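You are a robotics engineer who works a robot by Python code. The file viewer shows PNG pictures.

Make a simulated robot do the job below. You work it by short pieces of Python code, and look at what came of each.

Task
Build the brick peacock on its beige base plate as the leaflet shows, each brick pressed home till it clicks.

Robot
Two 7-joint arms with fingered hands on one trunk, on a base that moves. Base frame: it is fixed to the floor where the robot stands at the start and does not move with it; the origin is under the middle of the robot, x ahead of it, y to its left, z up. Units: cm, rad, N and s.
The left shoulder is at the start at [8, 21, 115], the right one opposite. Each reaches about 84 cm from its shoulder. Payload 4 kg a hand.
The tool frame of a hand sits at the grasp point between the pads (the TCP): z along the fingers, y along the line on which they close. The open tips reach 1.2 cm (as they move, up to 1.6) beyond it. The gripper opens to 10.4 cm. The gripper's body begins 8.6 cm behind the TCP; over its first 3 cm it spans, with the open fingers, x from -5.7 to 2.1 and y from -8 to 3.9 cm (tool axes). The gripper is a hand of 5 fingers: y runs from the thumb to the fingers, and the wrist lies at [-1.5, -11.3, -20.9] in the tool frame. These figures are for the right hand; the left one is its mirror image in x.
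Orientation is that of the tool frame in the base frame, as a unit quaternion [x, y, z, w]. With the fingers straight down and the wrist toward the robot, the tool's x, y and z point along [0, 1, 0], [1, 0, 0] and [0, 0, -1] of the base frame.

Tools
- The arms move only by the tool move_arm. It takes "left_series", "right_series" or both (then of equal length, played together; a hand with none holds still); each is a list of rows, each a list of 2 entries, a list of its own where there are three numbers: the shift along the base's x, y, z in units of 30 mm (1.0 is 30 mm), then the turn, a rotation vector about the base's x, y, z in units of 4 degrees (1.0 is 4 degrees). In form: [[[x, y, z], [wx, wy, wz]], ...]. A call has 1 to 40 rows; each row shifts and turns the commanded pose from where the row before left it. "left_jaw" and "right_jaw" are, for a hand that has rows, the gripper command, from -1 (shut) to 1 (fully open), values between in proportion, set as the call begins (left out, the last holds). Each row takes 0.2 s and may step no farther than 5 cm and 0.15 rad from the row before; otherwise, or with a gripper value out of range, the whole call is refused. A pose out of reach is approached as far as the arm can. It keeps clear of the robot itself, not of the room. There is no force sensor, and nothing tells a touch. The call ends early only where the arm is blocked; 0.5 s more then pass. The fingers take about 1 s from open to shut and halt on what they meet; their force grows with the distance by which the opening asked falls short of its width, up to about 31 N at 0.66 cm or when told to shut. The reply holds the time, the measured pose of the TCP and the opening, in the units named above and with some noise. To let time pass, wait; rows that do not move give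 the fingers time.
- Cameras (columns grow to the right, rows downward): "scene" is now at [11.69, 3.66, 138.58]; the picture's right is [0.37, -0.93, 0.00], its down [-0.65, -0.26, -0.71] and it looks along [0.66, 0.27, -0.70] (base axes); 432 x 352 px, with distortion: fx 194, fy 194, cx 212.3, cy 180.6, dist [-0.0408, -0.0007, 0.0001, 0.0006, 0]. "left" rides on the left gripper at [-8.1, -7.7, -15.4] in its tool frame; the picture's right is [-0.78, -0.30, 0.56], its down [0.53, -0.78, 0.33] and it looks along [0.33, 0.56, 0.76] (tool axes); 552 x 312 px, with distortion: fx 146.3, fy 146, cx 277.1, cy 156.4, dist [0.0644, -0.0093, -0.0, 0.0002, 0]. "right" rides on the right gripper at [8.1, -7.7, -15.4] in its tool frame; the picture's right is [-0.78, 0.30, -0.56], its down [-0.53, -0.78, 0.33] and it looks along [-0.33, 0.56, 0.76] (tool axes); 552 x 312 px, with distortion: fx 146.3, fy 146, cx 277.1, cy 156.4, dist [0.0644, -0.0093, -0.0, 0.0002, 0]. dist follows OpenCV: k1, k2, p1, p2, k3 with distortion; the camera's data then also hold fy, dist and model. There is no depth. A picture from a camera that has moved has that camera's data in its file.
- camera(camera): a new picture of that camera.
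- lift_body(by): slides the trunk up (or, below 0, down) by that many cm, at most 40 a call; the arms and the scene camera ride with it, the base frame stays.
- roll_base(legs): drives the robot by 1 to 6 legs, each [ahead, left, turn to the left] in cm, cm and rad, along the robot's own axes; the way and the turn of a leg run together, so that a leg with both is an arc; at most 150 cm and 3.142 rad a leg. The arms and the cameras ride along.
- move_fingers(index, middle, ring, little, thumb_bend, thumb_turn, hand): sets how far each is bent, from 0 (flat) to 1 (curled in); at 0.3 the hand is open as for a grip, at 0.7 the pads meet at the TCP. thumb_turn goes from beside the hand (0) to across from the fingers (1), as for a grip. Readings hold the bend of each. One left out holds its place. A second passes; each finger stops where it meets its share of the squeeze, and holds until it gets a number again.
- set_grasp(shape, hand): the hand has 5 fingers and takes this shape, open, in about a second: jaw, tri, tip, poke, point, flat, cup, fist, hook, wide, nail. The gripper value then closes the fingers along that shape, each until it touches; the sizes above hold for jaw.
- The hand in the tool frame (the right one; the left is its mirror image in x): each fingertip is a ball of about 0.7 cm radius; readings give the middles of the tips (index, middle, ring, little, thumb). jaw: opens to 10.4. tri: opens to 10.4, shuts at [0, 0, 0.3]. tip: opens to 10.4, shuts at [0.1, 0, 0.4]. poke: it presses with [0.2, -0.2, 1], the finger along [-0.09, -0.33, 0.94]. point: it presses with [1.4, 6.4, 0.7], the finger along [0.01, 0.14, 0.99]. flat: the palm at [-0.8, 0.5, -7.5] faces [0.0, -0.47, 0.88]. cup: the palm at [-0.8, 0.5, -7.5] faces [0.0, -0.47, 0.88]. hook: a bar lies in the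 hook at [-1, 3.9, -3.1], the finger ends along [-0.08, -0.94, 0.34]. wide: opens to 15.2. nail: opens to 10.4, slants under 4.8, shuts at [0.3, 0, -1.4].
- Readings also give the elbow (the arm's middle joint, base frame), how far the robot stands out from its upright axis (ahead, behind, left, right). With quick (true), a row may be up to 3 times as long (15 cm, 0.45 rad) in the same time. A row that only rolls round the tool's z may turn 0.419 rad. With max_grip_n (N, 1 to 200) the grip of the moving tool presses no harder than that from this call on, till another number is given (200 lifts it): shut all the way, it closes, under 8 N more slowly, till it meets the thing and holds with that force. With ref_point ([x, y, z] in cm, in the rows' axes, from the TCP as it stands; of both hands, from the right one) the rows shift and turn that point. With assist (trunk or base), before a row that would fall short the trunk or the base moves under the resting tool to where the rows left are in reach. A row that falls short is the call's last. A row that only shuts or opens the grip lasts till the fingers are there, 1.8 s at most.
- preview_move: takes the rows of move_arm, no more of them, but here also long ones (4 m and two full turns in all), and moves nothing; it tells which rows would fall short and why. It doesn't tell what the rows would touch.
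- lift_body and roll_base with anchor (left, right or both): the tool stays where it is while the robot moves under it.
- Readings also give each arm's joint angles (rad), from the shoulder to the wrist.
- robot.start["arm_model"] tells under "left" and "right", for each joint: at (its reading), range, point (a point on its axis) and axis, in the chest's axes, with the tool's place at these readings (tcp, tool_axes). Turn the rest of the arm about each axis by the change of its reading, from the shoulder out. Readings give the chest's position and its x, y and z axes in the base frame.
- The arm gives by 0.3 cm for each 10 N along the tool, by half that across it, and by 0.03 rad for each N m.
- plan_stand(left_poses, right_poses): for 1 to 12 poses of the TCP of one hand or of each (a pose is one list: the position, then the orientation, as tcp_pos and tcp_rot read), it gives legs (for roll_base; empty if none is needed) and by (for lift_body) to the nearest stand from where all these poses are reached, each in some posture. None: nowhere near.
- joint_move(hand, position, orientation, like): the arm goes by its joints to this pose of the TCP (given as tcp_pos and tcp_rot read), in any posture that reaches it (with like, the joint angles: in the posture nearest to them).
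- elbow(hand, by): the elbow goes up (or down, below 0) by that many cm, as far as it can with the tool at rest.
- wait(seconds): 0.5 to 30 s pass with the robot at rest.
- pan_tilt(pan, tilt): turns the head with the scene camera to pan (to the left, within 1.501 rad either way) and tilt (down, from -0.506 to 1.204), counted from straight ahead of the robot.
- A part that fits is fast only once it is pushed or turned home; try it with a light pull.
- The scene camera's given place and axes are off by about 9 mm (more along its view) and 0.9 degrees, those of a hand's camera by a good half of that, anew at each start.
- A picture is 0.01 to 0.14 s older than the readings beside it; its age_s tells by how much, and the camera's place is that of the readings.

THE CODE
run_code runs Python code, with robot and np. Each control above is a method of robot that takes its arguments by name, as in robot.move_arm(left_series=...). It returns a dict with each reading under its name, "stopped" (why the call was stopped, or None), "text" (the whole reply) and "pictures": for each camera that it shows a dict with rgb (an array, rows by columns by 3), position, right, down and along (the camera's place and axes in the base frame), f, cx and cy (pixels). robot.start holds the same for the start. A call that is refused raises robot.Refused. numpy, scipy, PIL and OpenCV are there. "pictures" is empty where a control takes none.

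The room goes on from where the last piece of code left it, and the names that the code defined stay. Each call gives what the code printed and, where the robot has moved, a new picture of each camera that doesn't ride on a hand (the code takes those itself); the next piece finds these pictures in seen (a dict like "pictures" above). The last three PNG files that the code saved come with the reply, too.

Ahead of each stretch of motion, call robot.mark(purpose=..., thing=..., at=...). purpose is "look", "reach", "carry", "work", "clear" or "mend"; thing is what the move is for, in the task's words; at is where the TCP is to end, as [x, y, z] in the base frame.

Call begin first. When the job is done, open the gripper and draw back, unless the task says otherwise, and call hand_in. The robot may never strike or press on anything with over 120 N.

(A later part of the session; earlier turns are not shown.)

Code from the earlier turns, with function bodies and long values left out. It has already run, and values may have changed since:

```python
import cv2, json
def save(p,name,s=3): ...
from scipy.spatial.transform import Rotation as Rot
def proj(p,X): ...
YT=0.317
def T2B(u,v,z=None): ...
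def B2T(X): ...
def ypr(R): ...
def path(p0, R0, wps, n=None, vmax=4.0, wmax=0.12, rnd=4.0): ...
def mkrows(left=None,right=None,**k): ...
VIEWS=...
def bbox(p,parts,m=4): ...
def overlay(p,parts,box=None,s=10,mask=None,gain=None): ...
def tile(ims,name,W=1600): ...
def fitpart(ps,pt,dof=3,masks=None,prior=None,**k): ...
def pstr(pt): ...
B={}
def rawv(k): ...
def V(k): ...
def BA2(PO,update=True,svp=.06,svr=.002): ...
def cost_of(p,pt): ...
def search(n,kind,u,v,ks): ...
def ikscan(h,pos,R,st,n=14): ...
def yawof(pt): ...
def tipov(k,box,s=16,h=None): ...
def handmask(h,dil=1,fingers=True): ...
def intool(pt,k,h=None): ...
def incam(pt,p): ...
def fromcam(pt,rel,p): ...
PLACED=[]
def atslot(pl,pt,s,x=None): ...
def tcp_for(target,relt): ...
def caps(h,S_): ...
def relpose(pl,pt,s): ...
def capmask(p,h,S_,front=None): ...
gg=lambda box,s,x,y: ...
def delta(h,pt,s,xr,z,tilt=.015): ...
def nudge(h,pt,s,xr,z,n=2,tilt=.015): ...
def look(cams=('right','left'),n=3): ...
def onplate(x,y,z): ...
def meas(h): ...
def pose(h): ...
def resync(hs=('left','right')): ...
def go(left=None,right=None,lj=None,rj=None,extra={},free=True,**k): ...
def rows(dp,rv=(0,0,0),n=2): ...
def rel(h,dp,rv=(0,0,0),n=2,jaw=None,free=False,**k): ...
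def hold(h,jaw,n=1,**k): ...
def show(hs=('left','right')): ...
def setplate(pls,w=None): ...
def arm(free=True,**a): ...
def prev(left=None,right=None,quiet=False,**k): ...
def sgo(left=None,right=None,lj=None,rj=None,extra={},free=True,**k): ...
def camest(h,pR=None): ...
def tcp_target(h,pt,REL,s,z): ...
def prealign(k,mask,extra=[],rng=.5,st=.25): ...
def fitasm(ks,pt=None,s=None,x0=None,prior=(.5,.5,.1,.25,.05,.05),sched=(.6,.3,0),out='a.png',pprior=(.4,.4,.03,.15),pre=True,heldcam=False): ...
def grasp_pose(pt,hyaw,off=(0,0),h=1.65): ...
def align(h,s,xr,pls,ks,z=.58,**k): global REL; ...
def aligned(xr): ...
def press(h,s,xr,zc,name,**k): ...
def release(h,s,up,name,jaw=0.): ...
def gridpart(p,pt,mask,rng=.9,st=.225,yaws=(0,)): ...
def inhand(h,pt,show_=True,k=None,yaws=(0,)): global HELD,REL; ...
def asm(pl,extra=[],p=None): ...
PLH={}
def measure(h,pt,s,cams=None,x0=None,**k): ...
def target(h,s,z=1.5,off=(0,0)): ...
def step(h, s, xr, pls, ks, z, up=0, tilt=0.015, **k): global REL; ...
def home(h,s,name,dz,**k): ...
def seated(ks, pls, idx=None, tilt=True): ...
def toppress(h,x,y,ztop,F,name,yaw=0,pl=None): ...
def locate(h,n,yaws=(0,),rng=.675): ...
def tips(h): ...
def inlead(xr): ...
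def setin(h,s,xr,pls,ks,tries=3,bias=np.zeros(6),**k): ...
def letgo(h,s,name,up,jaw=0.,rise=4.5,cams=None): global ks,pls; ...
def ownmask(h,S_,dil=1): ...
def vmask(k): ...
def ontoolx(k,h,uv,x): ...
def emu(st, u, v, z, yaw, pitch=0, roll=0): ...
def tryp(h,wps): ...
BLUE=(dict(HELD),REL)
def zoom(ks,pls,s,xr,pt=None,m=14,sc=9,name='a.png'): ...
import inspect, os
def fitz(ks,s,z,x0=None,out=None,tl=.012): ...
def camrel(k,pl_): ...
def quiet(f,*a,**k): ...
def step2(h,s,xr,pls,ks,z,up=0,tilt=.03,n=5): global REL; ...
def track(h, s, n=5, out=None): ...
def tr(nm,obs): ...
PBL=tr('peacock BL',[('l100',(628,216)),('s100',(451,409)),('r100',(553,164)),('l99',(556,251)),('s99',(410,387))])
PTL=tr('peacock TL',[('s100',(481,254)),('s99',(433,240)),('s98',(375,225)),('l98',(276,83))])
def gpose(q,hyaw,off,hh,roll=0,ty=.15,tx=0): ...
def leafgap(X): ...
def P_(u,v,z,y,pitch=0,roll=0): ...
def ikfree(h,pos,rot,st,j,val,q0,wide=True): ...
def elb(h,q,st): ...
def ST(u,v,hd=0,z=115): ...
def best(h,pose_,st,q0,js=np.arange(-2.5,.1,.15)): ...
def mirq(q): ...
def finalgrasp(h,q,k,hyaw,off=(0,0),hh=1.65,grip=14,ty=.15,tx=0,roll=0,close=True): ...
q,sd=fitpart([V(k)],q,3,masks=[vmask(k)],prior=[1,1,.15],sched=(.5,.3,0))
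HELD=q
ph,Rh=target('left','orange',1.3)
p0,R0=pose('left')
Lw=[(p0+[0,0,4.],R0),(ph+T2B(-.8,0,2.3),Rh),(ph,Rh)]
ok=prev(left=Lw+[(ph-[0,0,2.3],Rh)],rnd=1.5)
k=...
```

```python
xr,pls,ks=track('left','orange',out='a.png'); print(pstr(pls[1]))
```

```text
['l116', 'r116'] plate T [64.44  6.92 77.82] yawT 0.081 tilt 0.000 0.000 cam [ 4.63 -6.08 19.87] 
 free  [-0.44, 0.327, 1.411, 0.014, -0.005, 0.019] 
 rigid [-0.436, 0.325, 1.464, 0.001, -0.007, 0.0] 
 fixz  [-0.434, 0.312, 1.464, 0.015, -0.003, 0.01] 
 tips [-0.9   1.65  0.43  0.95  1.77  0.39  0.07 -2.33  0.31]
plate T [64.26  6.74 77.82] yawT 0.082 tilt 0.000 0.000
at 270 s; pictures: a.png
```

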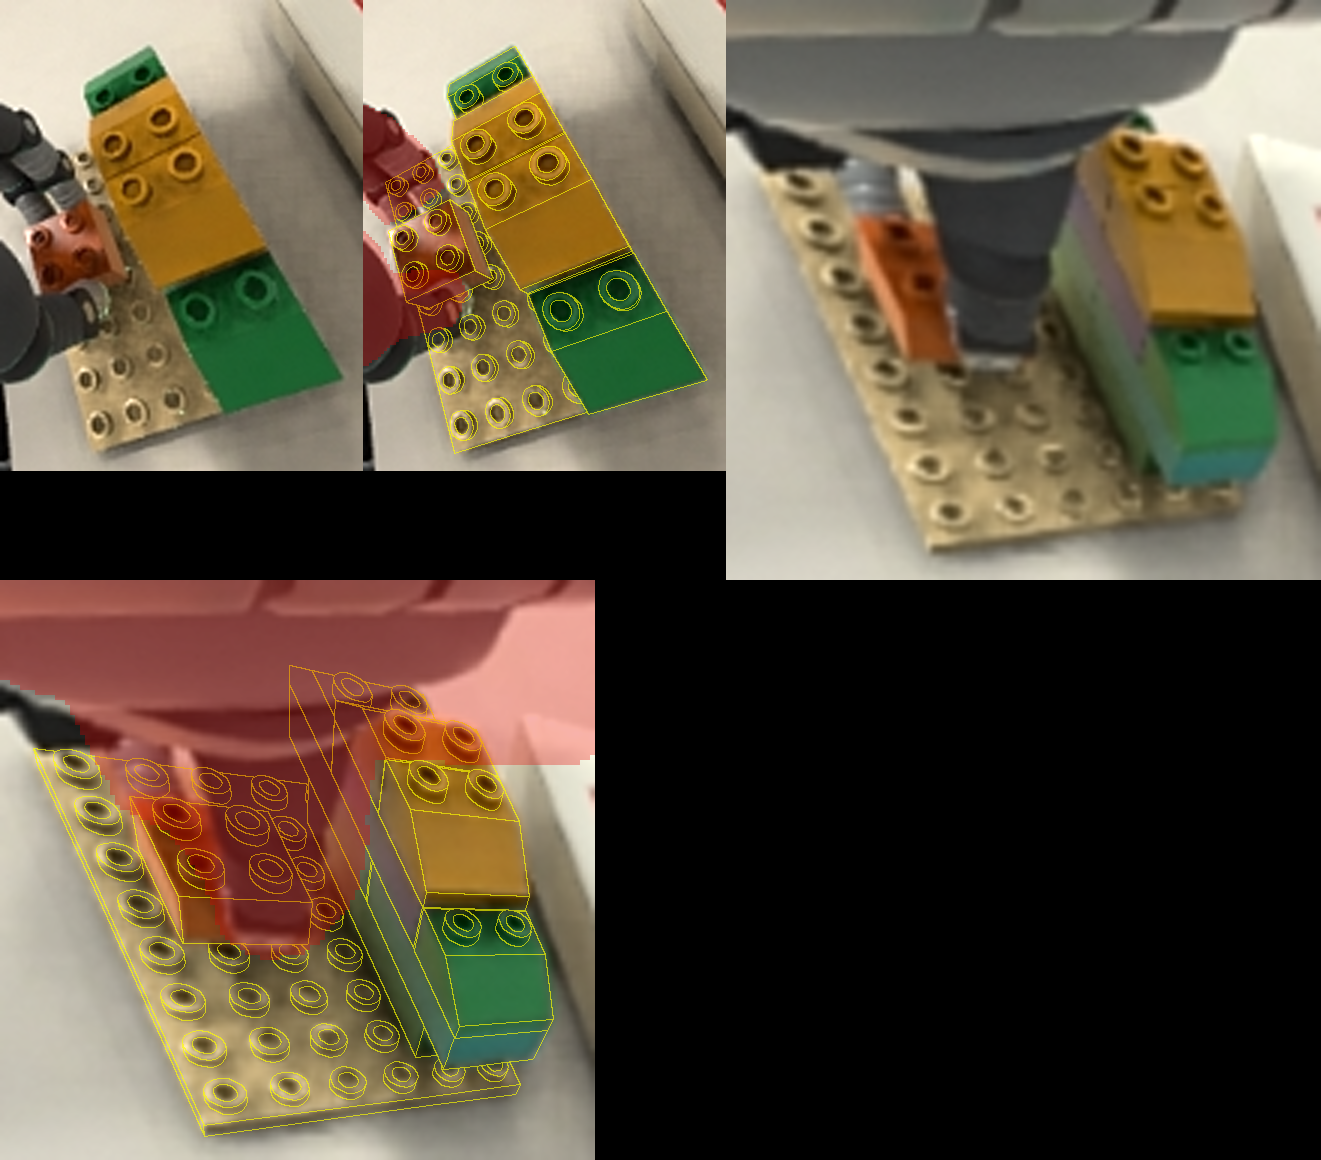

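```python
e=PTL-PBL; L=np.linalg.norm(e); e=e/L; w=T2B(.055,-1,0); w=w-e*(w@e); w/=np.linalg.norm(w)
def leafimg(k,x0,x1,y0,y1,s):
    p=V(k); xs=np.arange(x0,x1,1/s); ys=np.arange(y1,y0,-1/s); X=PBL+xs[None,:,None]*w+ys[:,None,None]*e
    uv=np.array(proj(p,X.reshape(-1,3))).reshape(len(ys),len(xs),2).astype(np.float32)
    a=cv2.remap(p['rgb'].astype(np.float32),uv[...,0],uv[...,1],cv2.INTER_CUBIC); return np.clip(a*230/np.percentile(a,90),0,255).astype(np.uint8)
# rank the views by sharpness on the middle of the leaflet
sc=[]
for k in VIEWS:
    try: p=V(k)
    except Exception: continue
    X=PBL+26*w+12*e; d=X-p['position']
    if d@np.array(p['along'])<3: continue
    uv=np.array(proj(p,np.array([X,X+w,X+e]))); H_,W_=p['rgb'].shape[:2]
    if 15<uv[0,0]<W_-15 and 15<uv[0,1]<H_-15: sc.append((np.sqrt(abs(np.cross(uv[1]-uv[0],uv[2]-uv[0]))),k))
sc.sort(reverse=True); print([(round(a,1),k) for a,k in sc[:12]])
tile([leafimg(k,0,43,0,18,32) for a,k in sc[:2]],'a.png',1400)
print([f_ for f_ in os.listdir('.') if f_.endswith('.png')][:80])
```

```text
[(np.float64(23.5), 'l67'), (np.float64(9.9), 'r2'), (np.float64(7.1), 'l5'), (np.float64(6.6), 'l89'), (np.float64(6.6), 'l90'), (np.float64(6.6), 'l92'), (np.float64(6.5), 'l88'), (np.float64(6.4), 'l87'), (np.float64(6.0), 'r47'), (np.float64(5.9), 'l111'), (np.float64(5.9), 'l98'), (np.float64(5.9), 'l97')]
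code157:5: RuntimeWarning: divide by zero encountered in divide
  a=cv2.remap(p['rgb'].astype(np.float32),uv[...,0],uv[...,1],cv2.INTER_CUBIC); return np.clip(a*230/np.percentile(a,90),0,255).astype(np.uint8)
code157:5: RuntimeWarning: invalid value encountered in divide
  a=cv2.remap(p['rgb'].astype(np.float32),uv[...,0],uv[...,1],cv2.INTER_CUBIC); return np.clip(a*230/np.percentile(a,90),0,255).astype(np.uint8)
code157:5: RuntimeWarning: invalid value encountered in cast
  a=cv2.remap(p['rgb'].astype(np.float32),uv[...,0],uv[...,1],cv2.INTER_CUBIC); return np.clip(a*230/np.percentile(a,90),0,255).astype(np.uint8)
['r.png', 'a.png', 'c.png', 's.png', 'scene.png', 'l.png', 'left.png', 'b.png', 'right.png']
at 270 s; pictures: a.png
```

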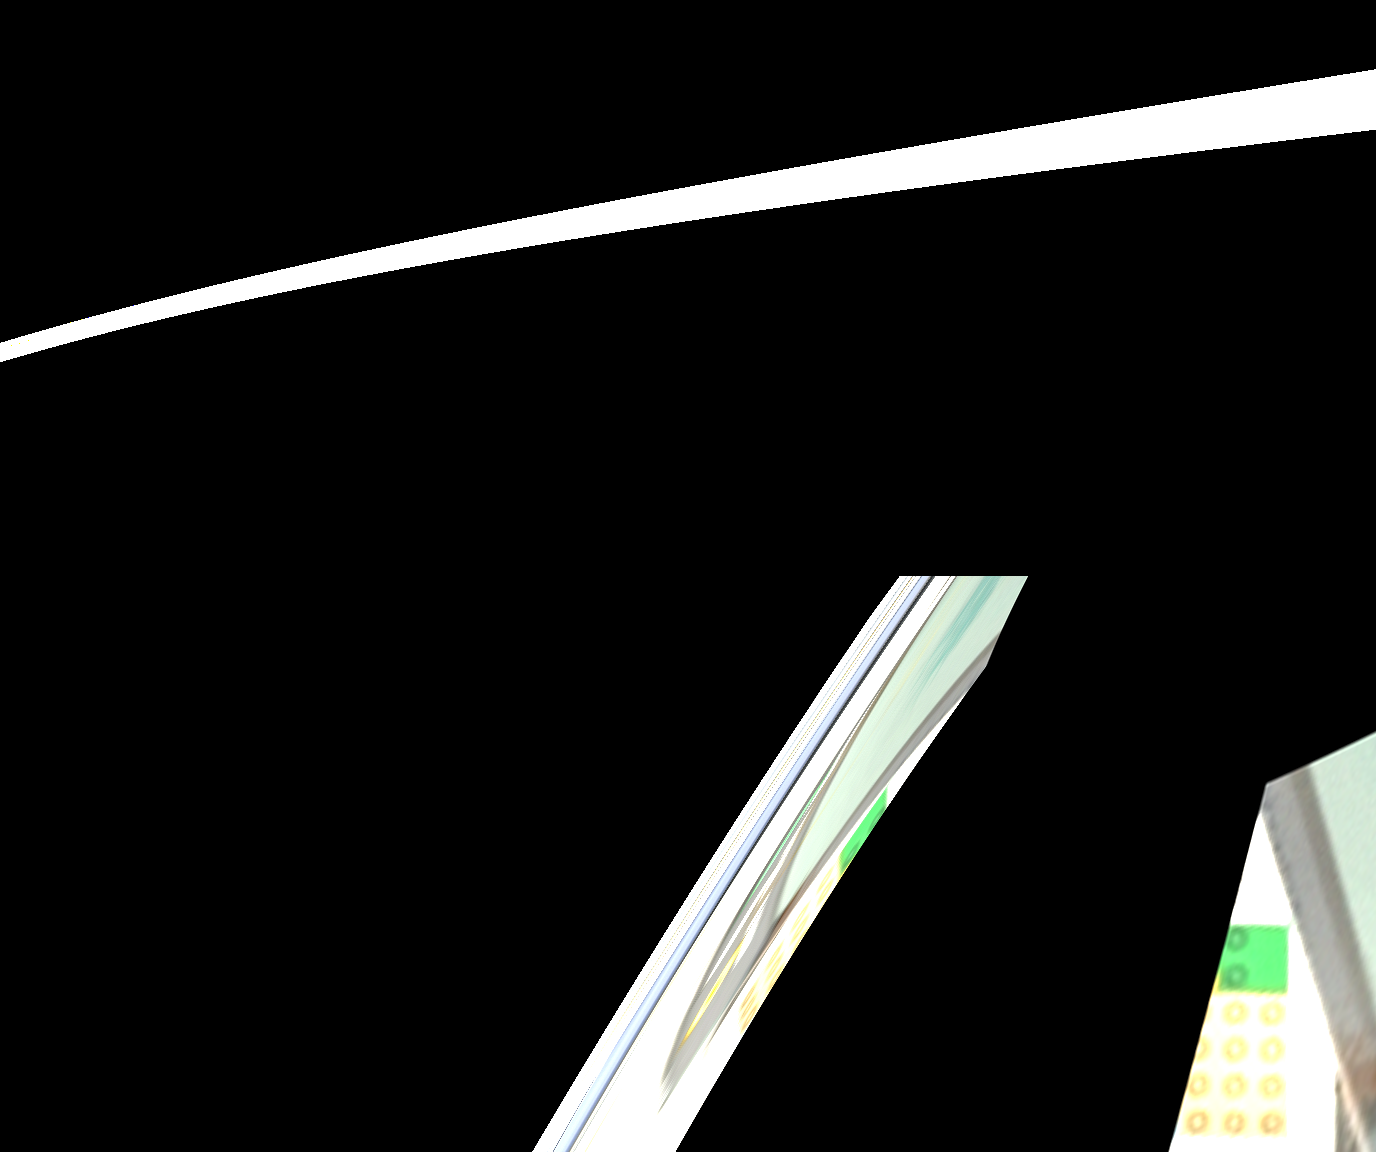

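```python
def bestviews(x,y,n=3):
    sc=[]
    for k in VIEWS:
        try: p=V(k)
        except Exception: continue
        X=PBL+x*w+y*e; d=X-p['position']
        if d@np.array(p['along'])/np.linalg.norm(d)<.5: continue
        uv=np.array(proj(p,np.array([X,X+w,X+e]))); H_,W_=p['rgb'].shape[:2]
        if 15<uv[0,0]<W_-15 and 15<uv[0,1]<H_-15: sc.append((np.linalg.svd(np.array([uv[1]-uv[0],uv[2]-uv[0]]))[1].min(),k))
    sc.sort(reverse=True); return sc[:n]
ims=[]
for (x,y) in ((26.5,13),(36.5,13),(5.5,4.5),(16,4.5),(26.5,4.5),(36.5,4.5)):
    b=bestviews(x,y,3); print(x,y,[(round(a,1),k) for a,k in b])
    ims+=[leafimg(k,x-5.3,x+5.3,y-4.6,y+4.6,42) for a,k in b]
tile(ims[:9],'a.png',1400); tile(ims[9:],'b.png',1400)
```

```text
26.5 13 [(np.float64(6.2), 'l5'), (np.float64(5.1), 'l98'), (np.float64(5.1), 'l97')]
36.5 13 [(np.float64(6.4), 'l5'), (np.float64(5.9), 'r34'), (np.float64(4.5), 'r24')]
5.5 4.5 [(np.float64(7.1), 'l86'), (np.float64(6.4), 'l5'), (np.float64(6.3), 'l85')]
16 4.5 [(np.float64(6.9), 'l5'), (np.float64(6.4), 'l85'), (np.float64(5.9), 'l100')]
26.5 4.5 [(np.float64(7.3), 'l5'), (np.float64(5.8), 'r34'), (np.float64(5.6), 'l81')]
36.5 4.5 [(np.float64(7.6), 'l5'), (np.float64(5.2), 'r34'), (np.float64(5.2), 'l105')]
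at 270 s; pictures: a.png, b.png
```

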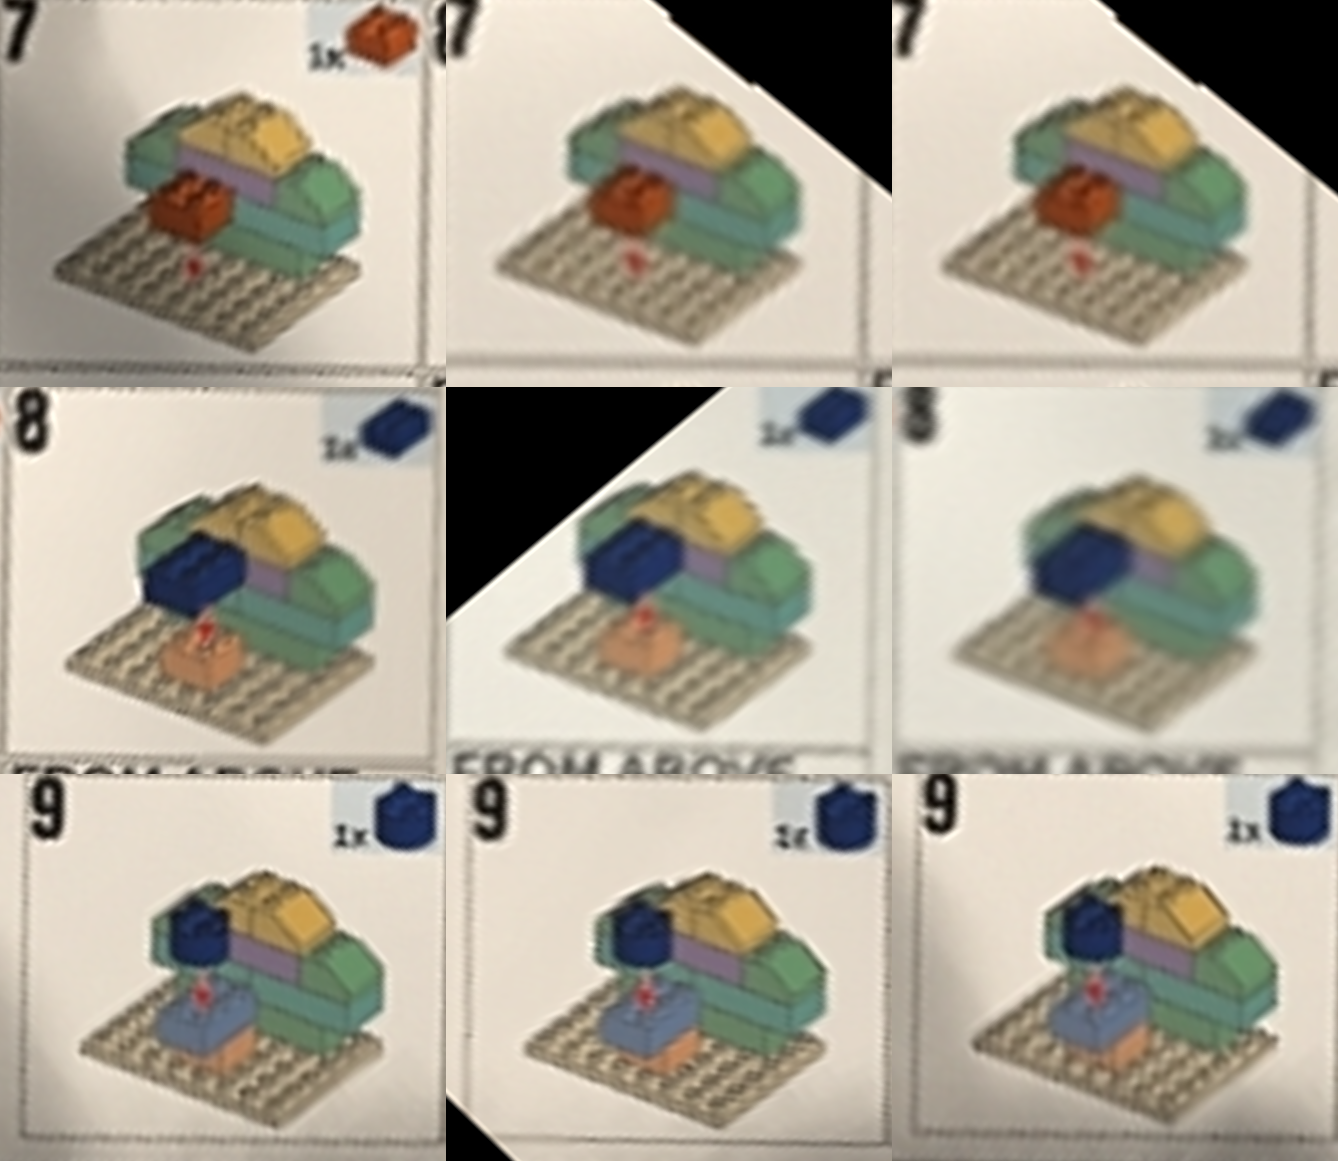

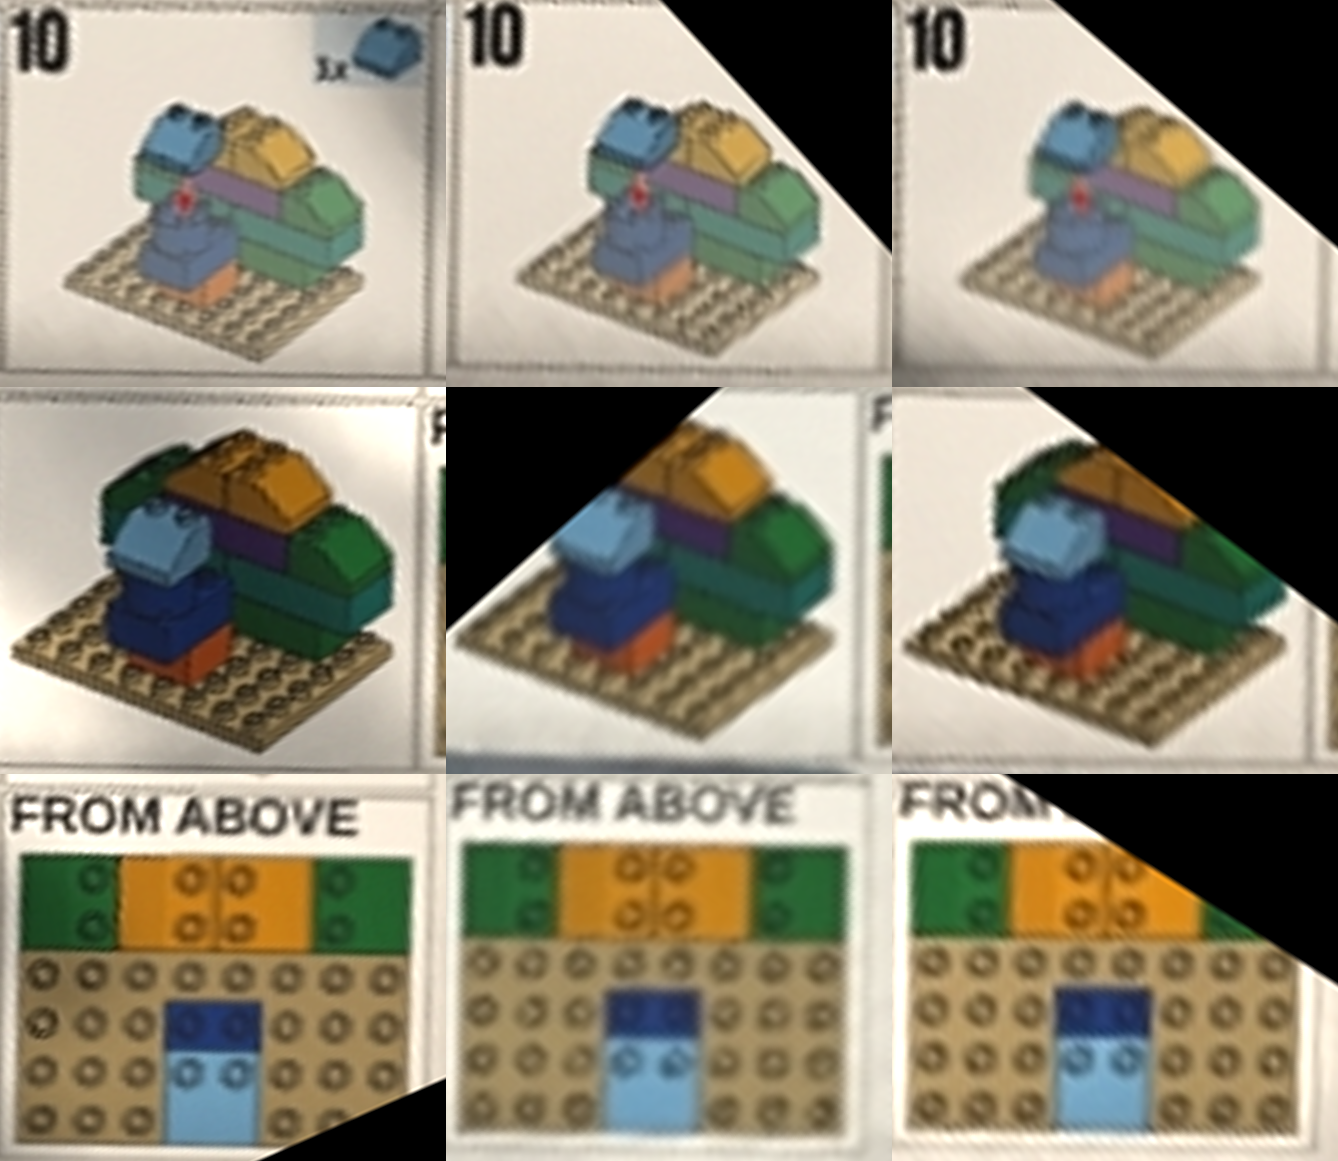

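```python
REL=incam(atslot(pls[0],HELD,'orange',xr),V(ks[0]))
d=B['plate']['R'].apply([.29,-.2,-.68])
arm(False,left_series=rows(d*[1,1,.3],(0,0,-.008),2)+rows(d*[0,0,.7],n=2))
xr,pls,ks=track('left','orange'); show(('left',))
```

```text
left read-cmd T [ 0.05 -0.18  0.13] [0.003, 0.002, -0.001] w 2.57
['l117', 'r117'] plate T [64.42  6.88 77.95] yawT 0.080 tilt 0.000 0.000 cam [ 5.1  -6.69 19.11] 
 free  [0.082, -0.071, 0.678, 0.009, 0.036, 0.023] 
 rigid [0.091, -0.179, 0.726, 0.007, 0.001, 0.01] 
 fixz  [0.116, -0.153, 0.726, 0.004, 0.002, 0.006] 
 tips [-0.9   1.65  0.43  0.95  1.77  0.39  0.07 -2.33  0.31]
left T [62.78  6.87 81.24] yprT [1.69, 0.003, -0.097] w 2.57 q [-0.5   0.53 -1.02  0.84  0.28 -1.8   2.99] elbT [ 52.53  22.39 111.44]
t 270.9 baseT [31.19  7.07] 0.323 chest z 138.12
at 271 s; pictures: scene
```

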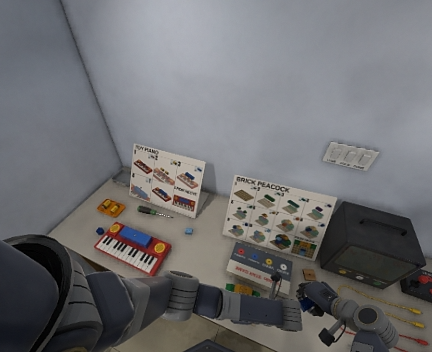

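```python
d=B['plate']['R'].apply([-.06,.05,-.16])
arm(False,left_series=rows(d,n=2))
xr,pls,ks=track('left','orange')
```

```text
left read-cmd T [ 0.11 -0.01 -0.12] [0.002, 0.004, -0.001] w 2.56
['l118', 'r118'] plate T [64.45  6.89 77.83] yawT 0.080 tilt 0.000 0.000 cam [ 4.99 -6.52 18.85] 
 free  [-0.016, 0.026, 0.423, 0.036, 0.016, 0.013] 
 rigid [-0.069, -0.041, 0.465, 0.008, -0.001, 0.012] 
 fixz  [0.007, -0.018, 0.465, 0.032, 0.005, 0.005] 
 tips [-0.9   1.65  0.43  0.95  1.77  0.39 -0.12 -2.29  0.35]
at 272 s; pictures: scene
```

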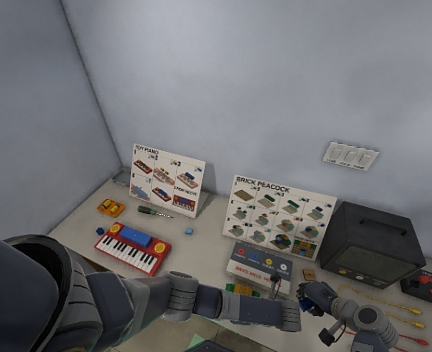

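```python
REL=incam(atslot(pls[0],HELD,'orange',xr),V(ks[0]))
d,rv=delta('left',HELD,'orange',np.array([0,0,.027,.45,0,0]),.45,.03)
arm(False,left_series=rows(d,rv,1)+rows([0,0,-.3],n=3))
xr,pls,ks=track('left','orange')
for z in (.43,.33): fitz(ks,'orange',z)
```

```text
left read-cmd T [-0.   -0.09  0.08] [0.002, 0.002, 0.003] w 2.56
['l119', 'r119'] plate T [64.39  6.9  77.82] yawT 0.083 tilt 0.000 0.000 cam [ 4.81 -6.74 18.7 ] 
 free  [0.2, -0.202, 0.775, 0.001, 0.003, -0.001] 
 rigid [0.027, -0.023, 0.339, 0.005, 0.008, 0.004] 
 fixz  [0.023, -0.166, 0.339, -0.003, -0.002, 0.007] 
 tips [-0.97  1.84  0.36  0.95  1.77  0.39 -0.12 -2.29  0.35]
l119 plate T [64.39  6.9  77.81] yawT 0.082 tilt 0.000 0.000 res 9.3
r119 plate T [64.27  6.78 77.76] yawT 0.084 tilt 0.000 0.000 res 13.3
rel: x,y,z [ 0.02 -0.04  0.43] yaw,rx,ry [0.003, 0.008, 0.009] sd [0.024, 0.023, 0.002, 0.009, 0.009, 0.01]
l119 plate T [64.39  6.9  77.82] yawT 0.082 tilt 0.000 0.000 res 9.4
r119 plate T [64.27  6.75 77.8 ] yawT 0.083 tilt 0.000 0.000 res 13.4
rel: x,y,z [0.02 0.   0.33] yaw,rx,ry [0.005, 0.005, 0.003] sd [0.021, 0.025, 0.002, 0.01, 0.01, 0.009]
at 273 s; pictures: scene
```

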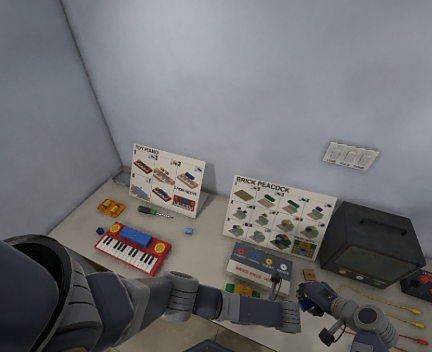

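```python
xr,pls,ks=home('left','orange','orange brick',1.15); print(tips('left')); print(camrel(ks[0],pls[0]))
```

```text
left read-cmd T [-0.06 -0.03  0.7 ] [0.004, -0.004, 0.005] w 2.14
l120 plate T [64.33  6.93 77.79] yawT 0.084 tilt 0.000 0.000 res 9.1
r120 plate T [64.46  6.73 77.83] yawT 0.076 tilt 0.000 0.000 res 13.5
rel: x,y,z [ 0.15 -0.16  0.16] yaw,rx,ry [-0.005, -0.034, -0.027] sd [0.044, 0.055, 0.071, 0.017, 0.022, 0.019]
in-hand shift [ 0.   -0.06 -0.31] [-0.022, 0.045, 0.007]
[-0.97  1.67  0.48  0.79  1.82  0.27 -0.18 -2.25  0.32]
[ 4.72 -6.75 18.3 ]
at 274 s; pictures: scene, a.png
```

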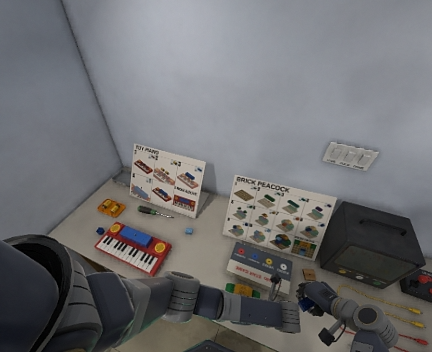

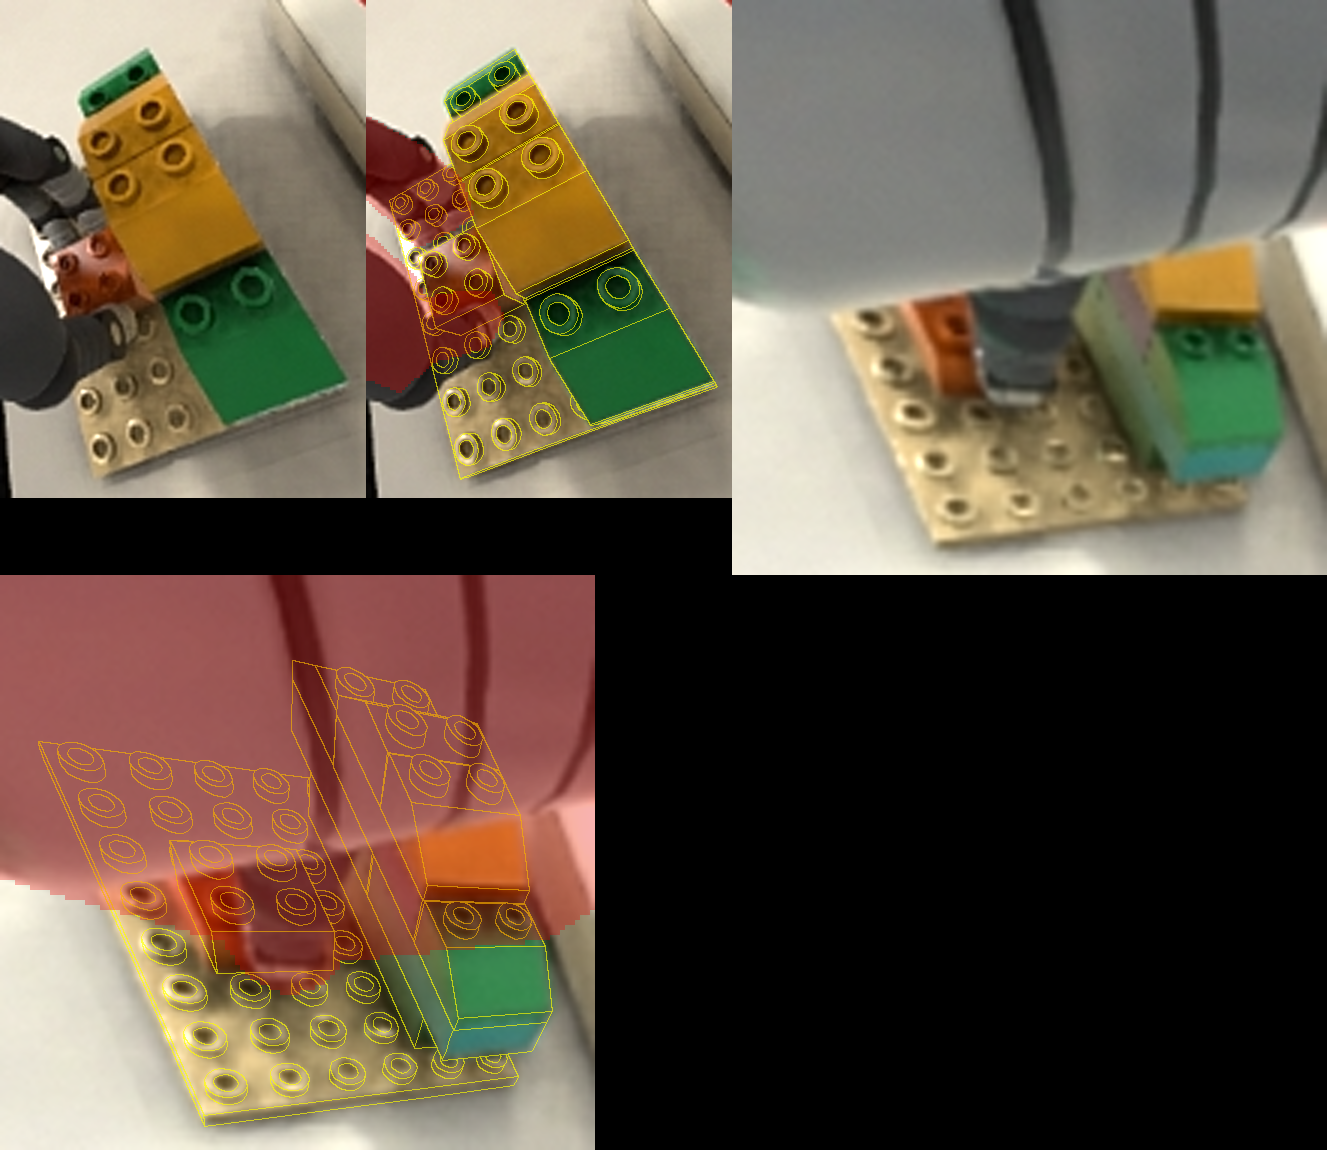

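```python
def seatheld(s,ks=None,cams=('left',)):
    ks=ks or look(cams,n=6); PLACED.append((dict(HELD),s))
    try:
        _,pls=quiet(fitasm,ks,out=None); x=seated(ks,pls,[len(PLACED)-1])
    finally: PLACED.pop()
    return x,pls,ks
x,pls,ks=seatheld('orange'); zoom(ks,pls,'orange',np.array([0,0,0,x[-3],x[-2],x[-1]]),m=10,sc=12)
```

```text
res [8.9]
   orange [-0.045, -0.004, 0.017] sd [0.074, 0.016, 0.015]
at 274 s; pictures: a.png
```

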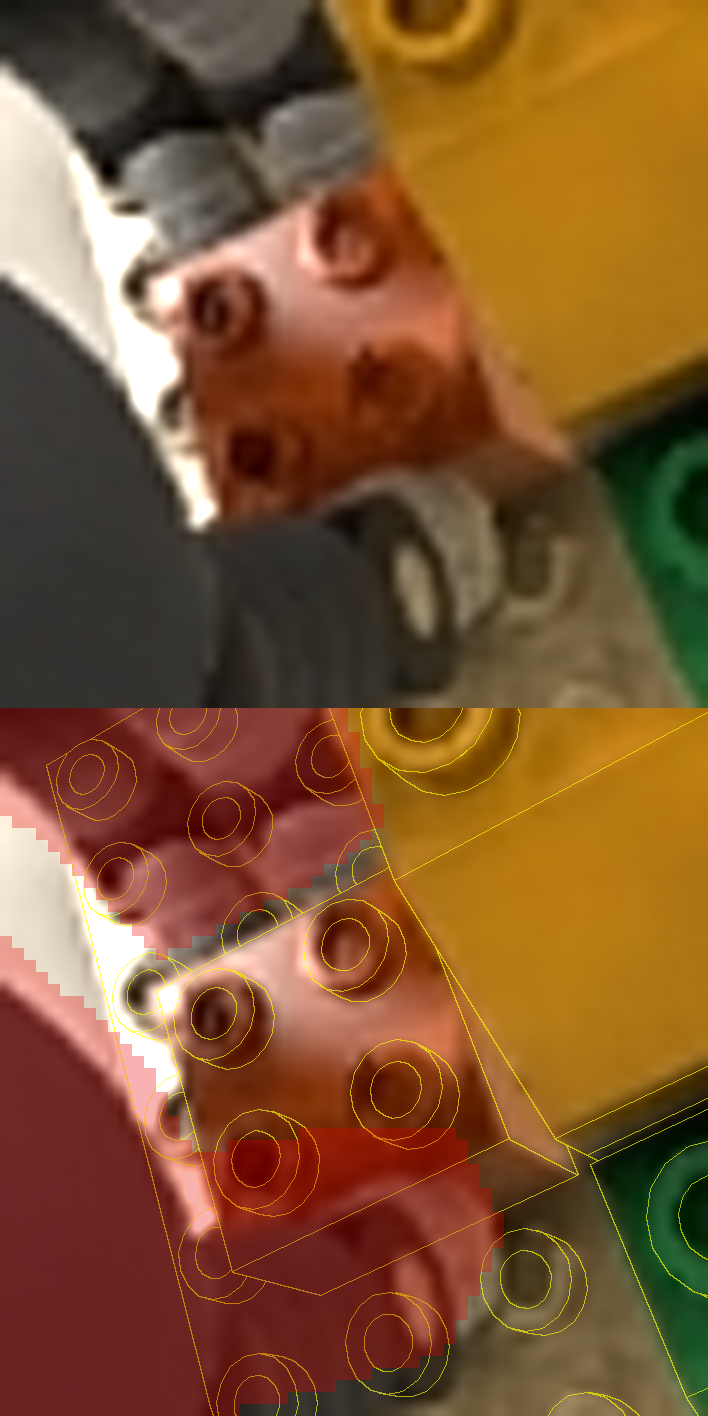

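```python
x=letgo('left','orange','orange brick',.5,jaw=0.)
show(); print(pstr(B['plate'])); print(PLH)
```

```text
left read-cmd T [-0.1  -0.17  0.38] [0.002, -0.002, 0.005] w 2.12
   left read-cmd T [ 0.08 -0.12  0.17] [0.001, 0.003, 0.001] w 5.19
   left read-cmd T [ 0.11  0.13 -0.05] [0.003, 0.004, 0.001] w 5.25
l122 plate T [64.36  7.33 77.88] yawT 0.091 tilt 0.000 0.000 res 10.8
r122 plate T [64.19  7.05 77.91] yawT 0.092 tilt 0.000 0.000 res 15.4
res [10.8, 15.1]
   orange [-0.027, -0.009, 0.004] sd [0.023, 0.007, 0.004]
left T [62.78  7.23 84.45] yprT [1.665, 0.003, -0.095] w 5.25 q [-0.43  0.5  -1.02  1.    0.22 -1.93  2.95] elbT [ 52.14  23.73 111.31]
right T [ 69.99 -13.37  88.36] yprT [0.748, -0.001, 0.002] w 2.68 q [ 0.21 -0.12  0.11  1.65  0.6  -1.24 -1.18] elbT [ 33.97 -12.96 108.44]
t 276.9 baseT [31.19  7.07] 0.323 chest z 138.14
plate T [64.28  7.19 77.89] yawT 0.092 tilt 0.000 0.000
{'right': array([-0.03, -0.16,  0.02]), 'left': array([ 0.03,  0.16, -0.01])}
at 277 s; pictures: scene, a.png
```

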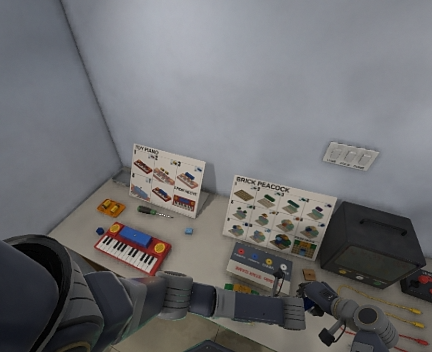

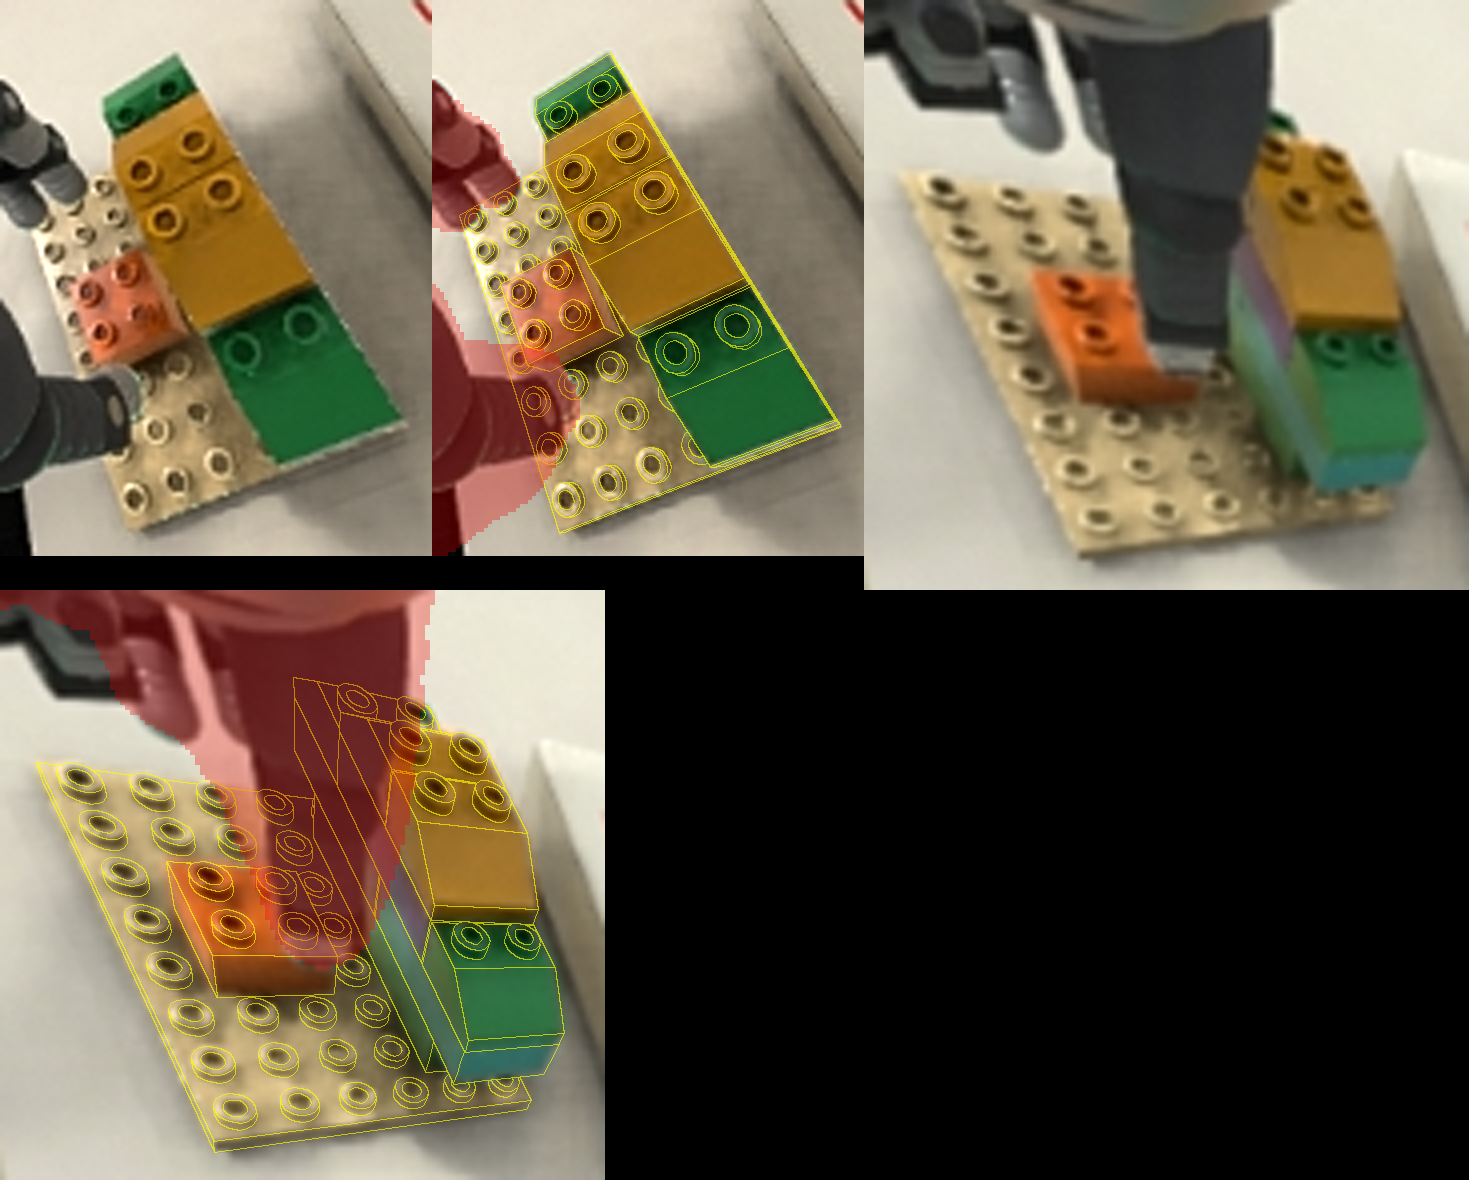

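```python
HELD,REL=BLUE; print({k_:v for k_,v in HELD.items() if k_ not in('pos','R')})
k=look(('right',),n=6)[0]; p=V(k); q=fromcam(HELD,REL,p); print(pstr(q),intool(q,k)[0])
m=vmask(k); q2,sd=fitpart([p],q,6,masks=[m],prior=[.5,.5,.1,.05,.04,.04],sched=(.6,.3,0)); print(pstr(q2),intool(q2,k)[0],sd,tips('right'))
tile(list(overlay(p,[q2],bbox(p,[q2],12),s=8,mask=m)),'b.png')
HELD=q2; REL=incam(q2,p); resync(('right',))
ph,Rh=target('right','blue',1.3); print(B2T(ph),ypr(Rh)-[YT,0,0])
Lw=[P_(62.5,14,88,1.3,0,-.1),P_(67,25,89,0),P_(70,28,88.4,-.75)]
print(prev(left=Lw))
```

```text
{'kind': 'brick', 'nx': 2, 'ny': 3, 'name': 'blue', 'skip': ()}
blue T [ 70.25 -14.05  86.65] yawT 0.771 tilt 0.001 0.017 [-0.68 -0.26  1.71]
blue T [ 70.36 -14.09  86.64] yawT 0.763 tilt 0.006 -0.013 [-0.78 -0.21  1.72] [0.02 0.02 0.01 0.03 0.01 0.01] [ 0.97  1.84  0.49 -0.89  2.07  0.26 -0.05 -2.18  0.28]
[62.65  6.7  83.46] [-1.49 -0.    0.  ]
True
at 277 s; pictures: scene, b.png
```

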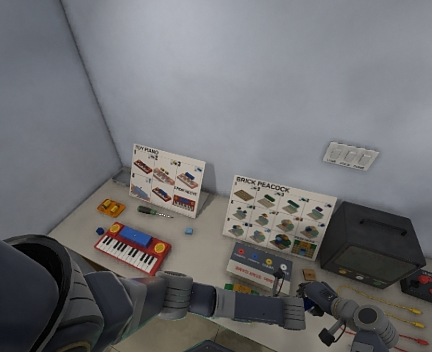

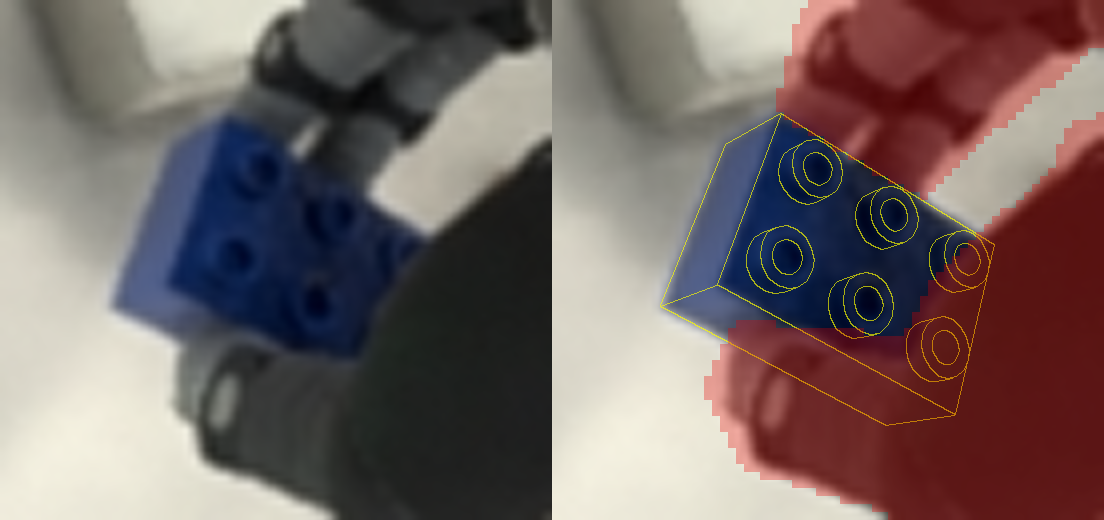

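```python
Rw=[P_(65,-11,89,.35),P_(62,-2,89,-.6),(ph+T2B(-.5,0,3.5),Rh),(ph,Rh)]
Lw=[P_(62.5,15,88,1.25,0,-.1),P_(67,26,89,0),P_(70,28,88.4,-.75)]
a=mkrows(Lw,Rw,rnd=2.); print(len(a['left_series']))
print(robot.preview_move(**a)['text'][:600])
a2=mkrows(Lw,Rw+[(ph-[0,0,2.4],Rh)],rnd=2.); print(robot.preview_move(**a2)['text'][:600])
```

```text
22
every row is in reach
left fingertips at the last pose, as now bent (base frame): [[60.5, 46.1, 88.0], [61.3, 47.8, 88.0], [58.3, 50.9, 93.8], [58.7, 52.0, 94.5], [54.7, 49.8, 88.0]]
right fingertips at the last pose, as now bent (base frame): [[59.0, 24.6, 83.0], [57.3, 23.8, 83.1], [54.9, 25.4, 89.9], [53.8, 25.1, 90.5], [56.5, 28.1, 83.1]]
every row is in reach
left fingertips at the last pose, as now bent (base frame): [[60.5, 46.1, 88.0], [61.3, 47.8, 88.0], [58.3, 50.9, 93.8], [58.7, 52.0, 94.5], [54.7, 49.8, 88.0]]
right fingertips at the last pose, as now bent (base frame): [[59.0, 24.6, 80.7], [57.3, 23.8, 80.8], [54.9, 25.4, 87.6], [53.8, 25.1, 88.2], [56.5, 28.1, 80.8]]
at 277 s; pictures: scene
```

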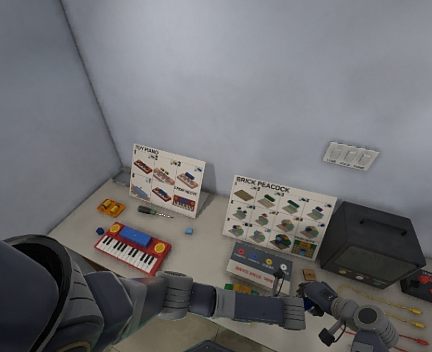

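```python
def traj(h,ser):
    p,R=pose(h); o=[]
    for d,w_ in ser: p=p+3*np.array(d); R=Rot.from_rotvec(np.radians(4)*np.array(w_))*R; o.append((p,R))
    return o
KP=np.array([[0,0,0],[0,4,-4],[-3,3,-7],[-1.5,-3,-10],[-1.5,-7,-15],[-1.5,-11.3,-20.9],[8.1,-7.7,-15.4],[0,-4,-3]])
tl,tr_=traj('left',a['left_series']),traj('right',a['right_series'])
ds=[]
for (pl_,Rl),(pr_,Rr) in zip(tl,tr_):
    A=pl_+Rl.apply(KP*[-1,1,1]); Bq=pr_+Rr.apply(KP); ds.append(np.linalg.norm(A[:,None]-Bq[None],axis=2).min())
print(np.round(ds,1))
for (p_,R_),(p2,R2) in list(zip(tl,tr_))[::2]: print(B2T(p_),round(ypr(R_)[0]-YT,2),B2T(p2),round(ypr(R2)[0]-YT,2))
if min(ds)>9:
    robot.mark(purpose='carry',thing='blue 2x3 brick',at=list(ph-[0,0,1.3]))
    arm(True,**a); show()
    xr,pls,ks=track('right','blue',out='a.png')
```

```text
[ 8.8  9.5 10.6 11.8 11.9 11.7 11.4  9.8  8.2  6.8  5.7  5.1  5.2  6.1  7.4  8.8 10.2  9.6  9.3  9.2  9.1  9.6]
[62.69  8.11 84.92] 1.61 [ 69.38 -13.08  88.44] 0.7
[62.57 12.27 86.78] 1.39 [ 66.74 -11.83  88.78] 0.49
[62.82 15.79 88.07] 1.16 [ 64.73 -10.19  89.  ] 0.26
[63.67 17.85 88.26] 0.93 [64.02 -8.06 89.  ] 0.04
[64.51 19.91 88.45] 0.69 [63.31 -5.93 89.  ] -0.19
[65.35 21.97 88.63] 0.46 [62.6 -3.8 89. ] -0.41
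[66.19 24.03 88.82] 0.22 [62.02 -1.66 88.91] -0.63
[67.05 25.96 88.97] -0.01 [62.04  0.53 88.41] -0.86
[67.98 26.65 88.8 ] -0.24 [62.08  2.72 87.89] -1.08
[68.92 27.28 88.62] -0.48 [62.12  4.91 87.38] -1.31
[69.8  27.86 88.44] -0.7 [62.42  6.7  85.07] -1.49
at 277 s; pictures: none, as the robot has not moved
```

```python
Lw=[P_(62.5,17,88,1.4,0,-.1),P_(68,29,89,.7),P_(70,29,88.4,-.75)]
Ls=path(*pose('left'),Lw,rnd=2.); Rs=path(*pose('right'),Rw,rnd=2.); Z=[[0,0,0],[0,0,0]]
def gaps(a):
    return np.array([np.linalg.norm((pl_+Rl.apply(KP*[-1,1,1]))[:,None]-(pr_+Rr.apply(KP))[None],axis=2).min() for (pl_,Rl),(pr_,Rr) in zip(traj('left',a['left_series']),traj('right',a['right_series']))])
dl=5; Rs2=[Z]*dl+Rs; n=max(len(Rs2),len(Ls)); a={'left_series':Ls+[Z]*(n-len(Ls)),'right_series':Rs2+[Z]*(n-len(Rs2))}
ds=gaps(a); print(np.round(ds,1)); t=robot.preview_move(**a)['text']; print(t[:200])
if ds[2:].min()>9 and 'every row is in reach' in t:
    robot.mark(purpose='carry',thing='blue 2x3 brick',at=list(ph-[0,0,1.3]))
    arm(True,**a); show()
    xr,pls,ks=track('right','blue',out='a.png')
```

```text
[10.1 13.7 17.9 21.3 23.8 25.4 25.7 25.8 26.  24.7 22.3 20.  18.  16.2 14.8 13.8 13.2 13.1 13.4 14.1 15.  15.3 13.9 12.2 10.8 10.6]
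every row is in reach
left fingertips at the last pose, as now bent (base frame): [[60.2, 47.1, 87.9], [60.9, 48.8, 87.9], [58.0, 51.9, 93.8], [58.4, 53.0, 94.5], [54.4, 50.8, 88.0]]
right fingertips 
   left read-cmd T [ 0.28 -0.03 -0.12] [-0.004, 0.001, 0.004] w 5.23
   right read-cmd T [-0.07  0.11  0.34] [-0.002, 0.004, 0.004] w 2.68
left T [70.28 28.97 88.28] yprT [-0.746, 0.002, -0.004] w 5.23 q [ 0.03 -0.09  0.34  1.62  0.63 -1.27 -1.21] elbT [ 34.39  26.86 108.07]
right T [62.57  6.81 83.8 ] yprT [-1.489, 0.002, -0.002] w 2.68 q [ 1.47 -0.67 -1.67  0.99 -1.3  -1.53  2.17] elbT [ 35.36   4.   114.2 ]
t 283.7 baseT [31.19  7.07] 0.323 chest z 137.82
['r124', 'l124'] plate T [63.88  7.4  77.87] yawT 0.097 tilt 0.000 0.000 cam [ 6.95  7.52 21.73] 
 free  [0.327, -0.142, 1.572, 0.02, 0.015, 0.006] 
 rigid [0.265, -0.224, 1.535, -0.0, 0.004, 0.016] 
 fixz  [0.311, -0.184, 1.535, 0.023, 0.006, 0.005] 
 tips [ 0.97  1.84  0.49 -0.89  2.07  0.26 -0.05 -2.18  0.28]
at 284 s; pictures: scene, a.png
```

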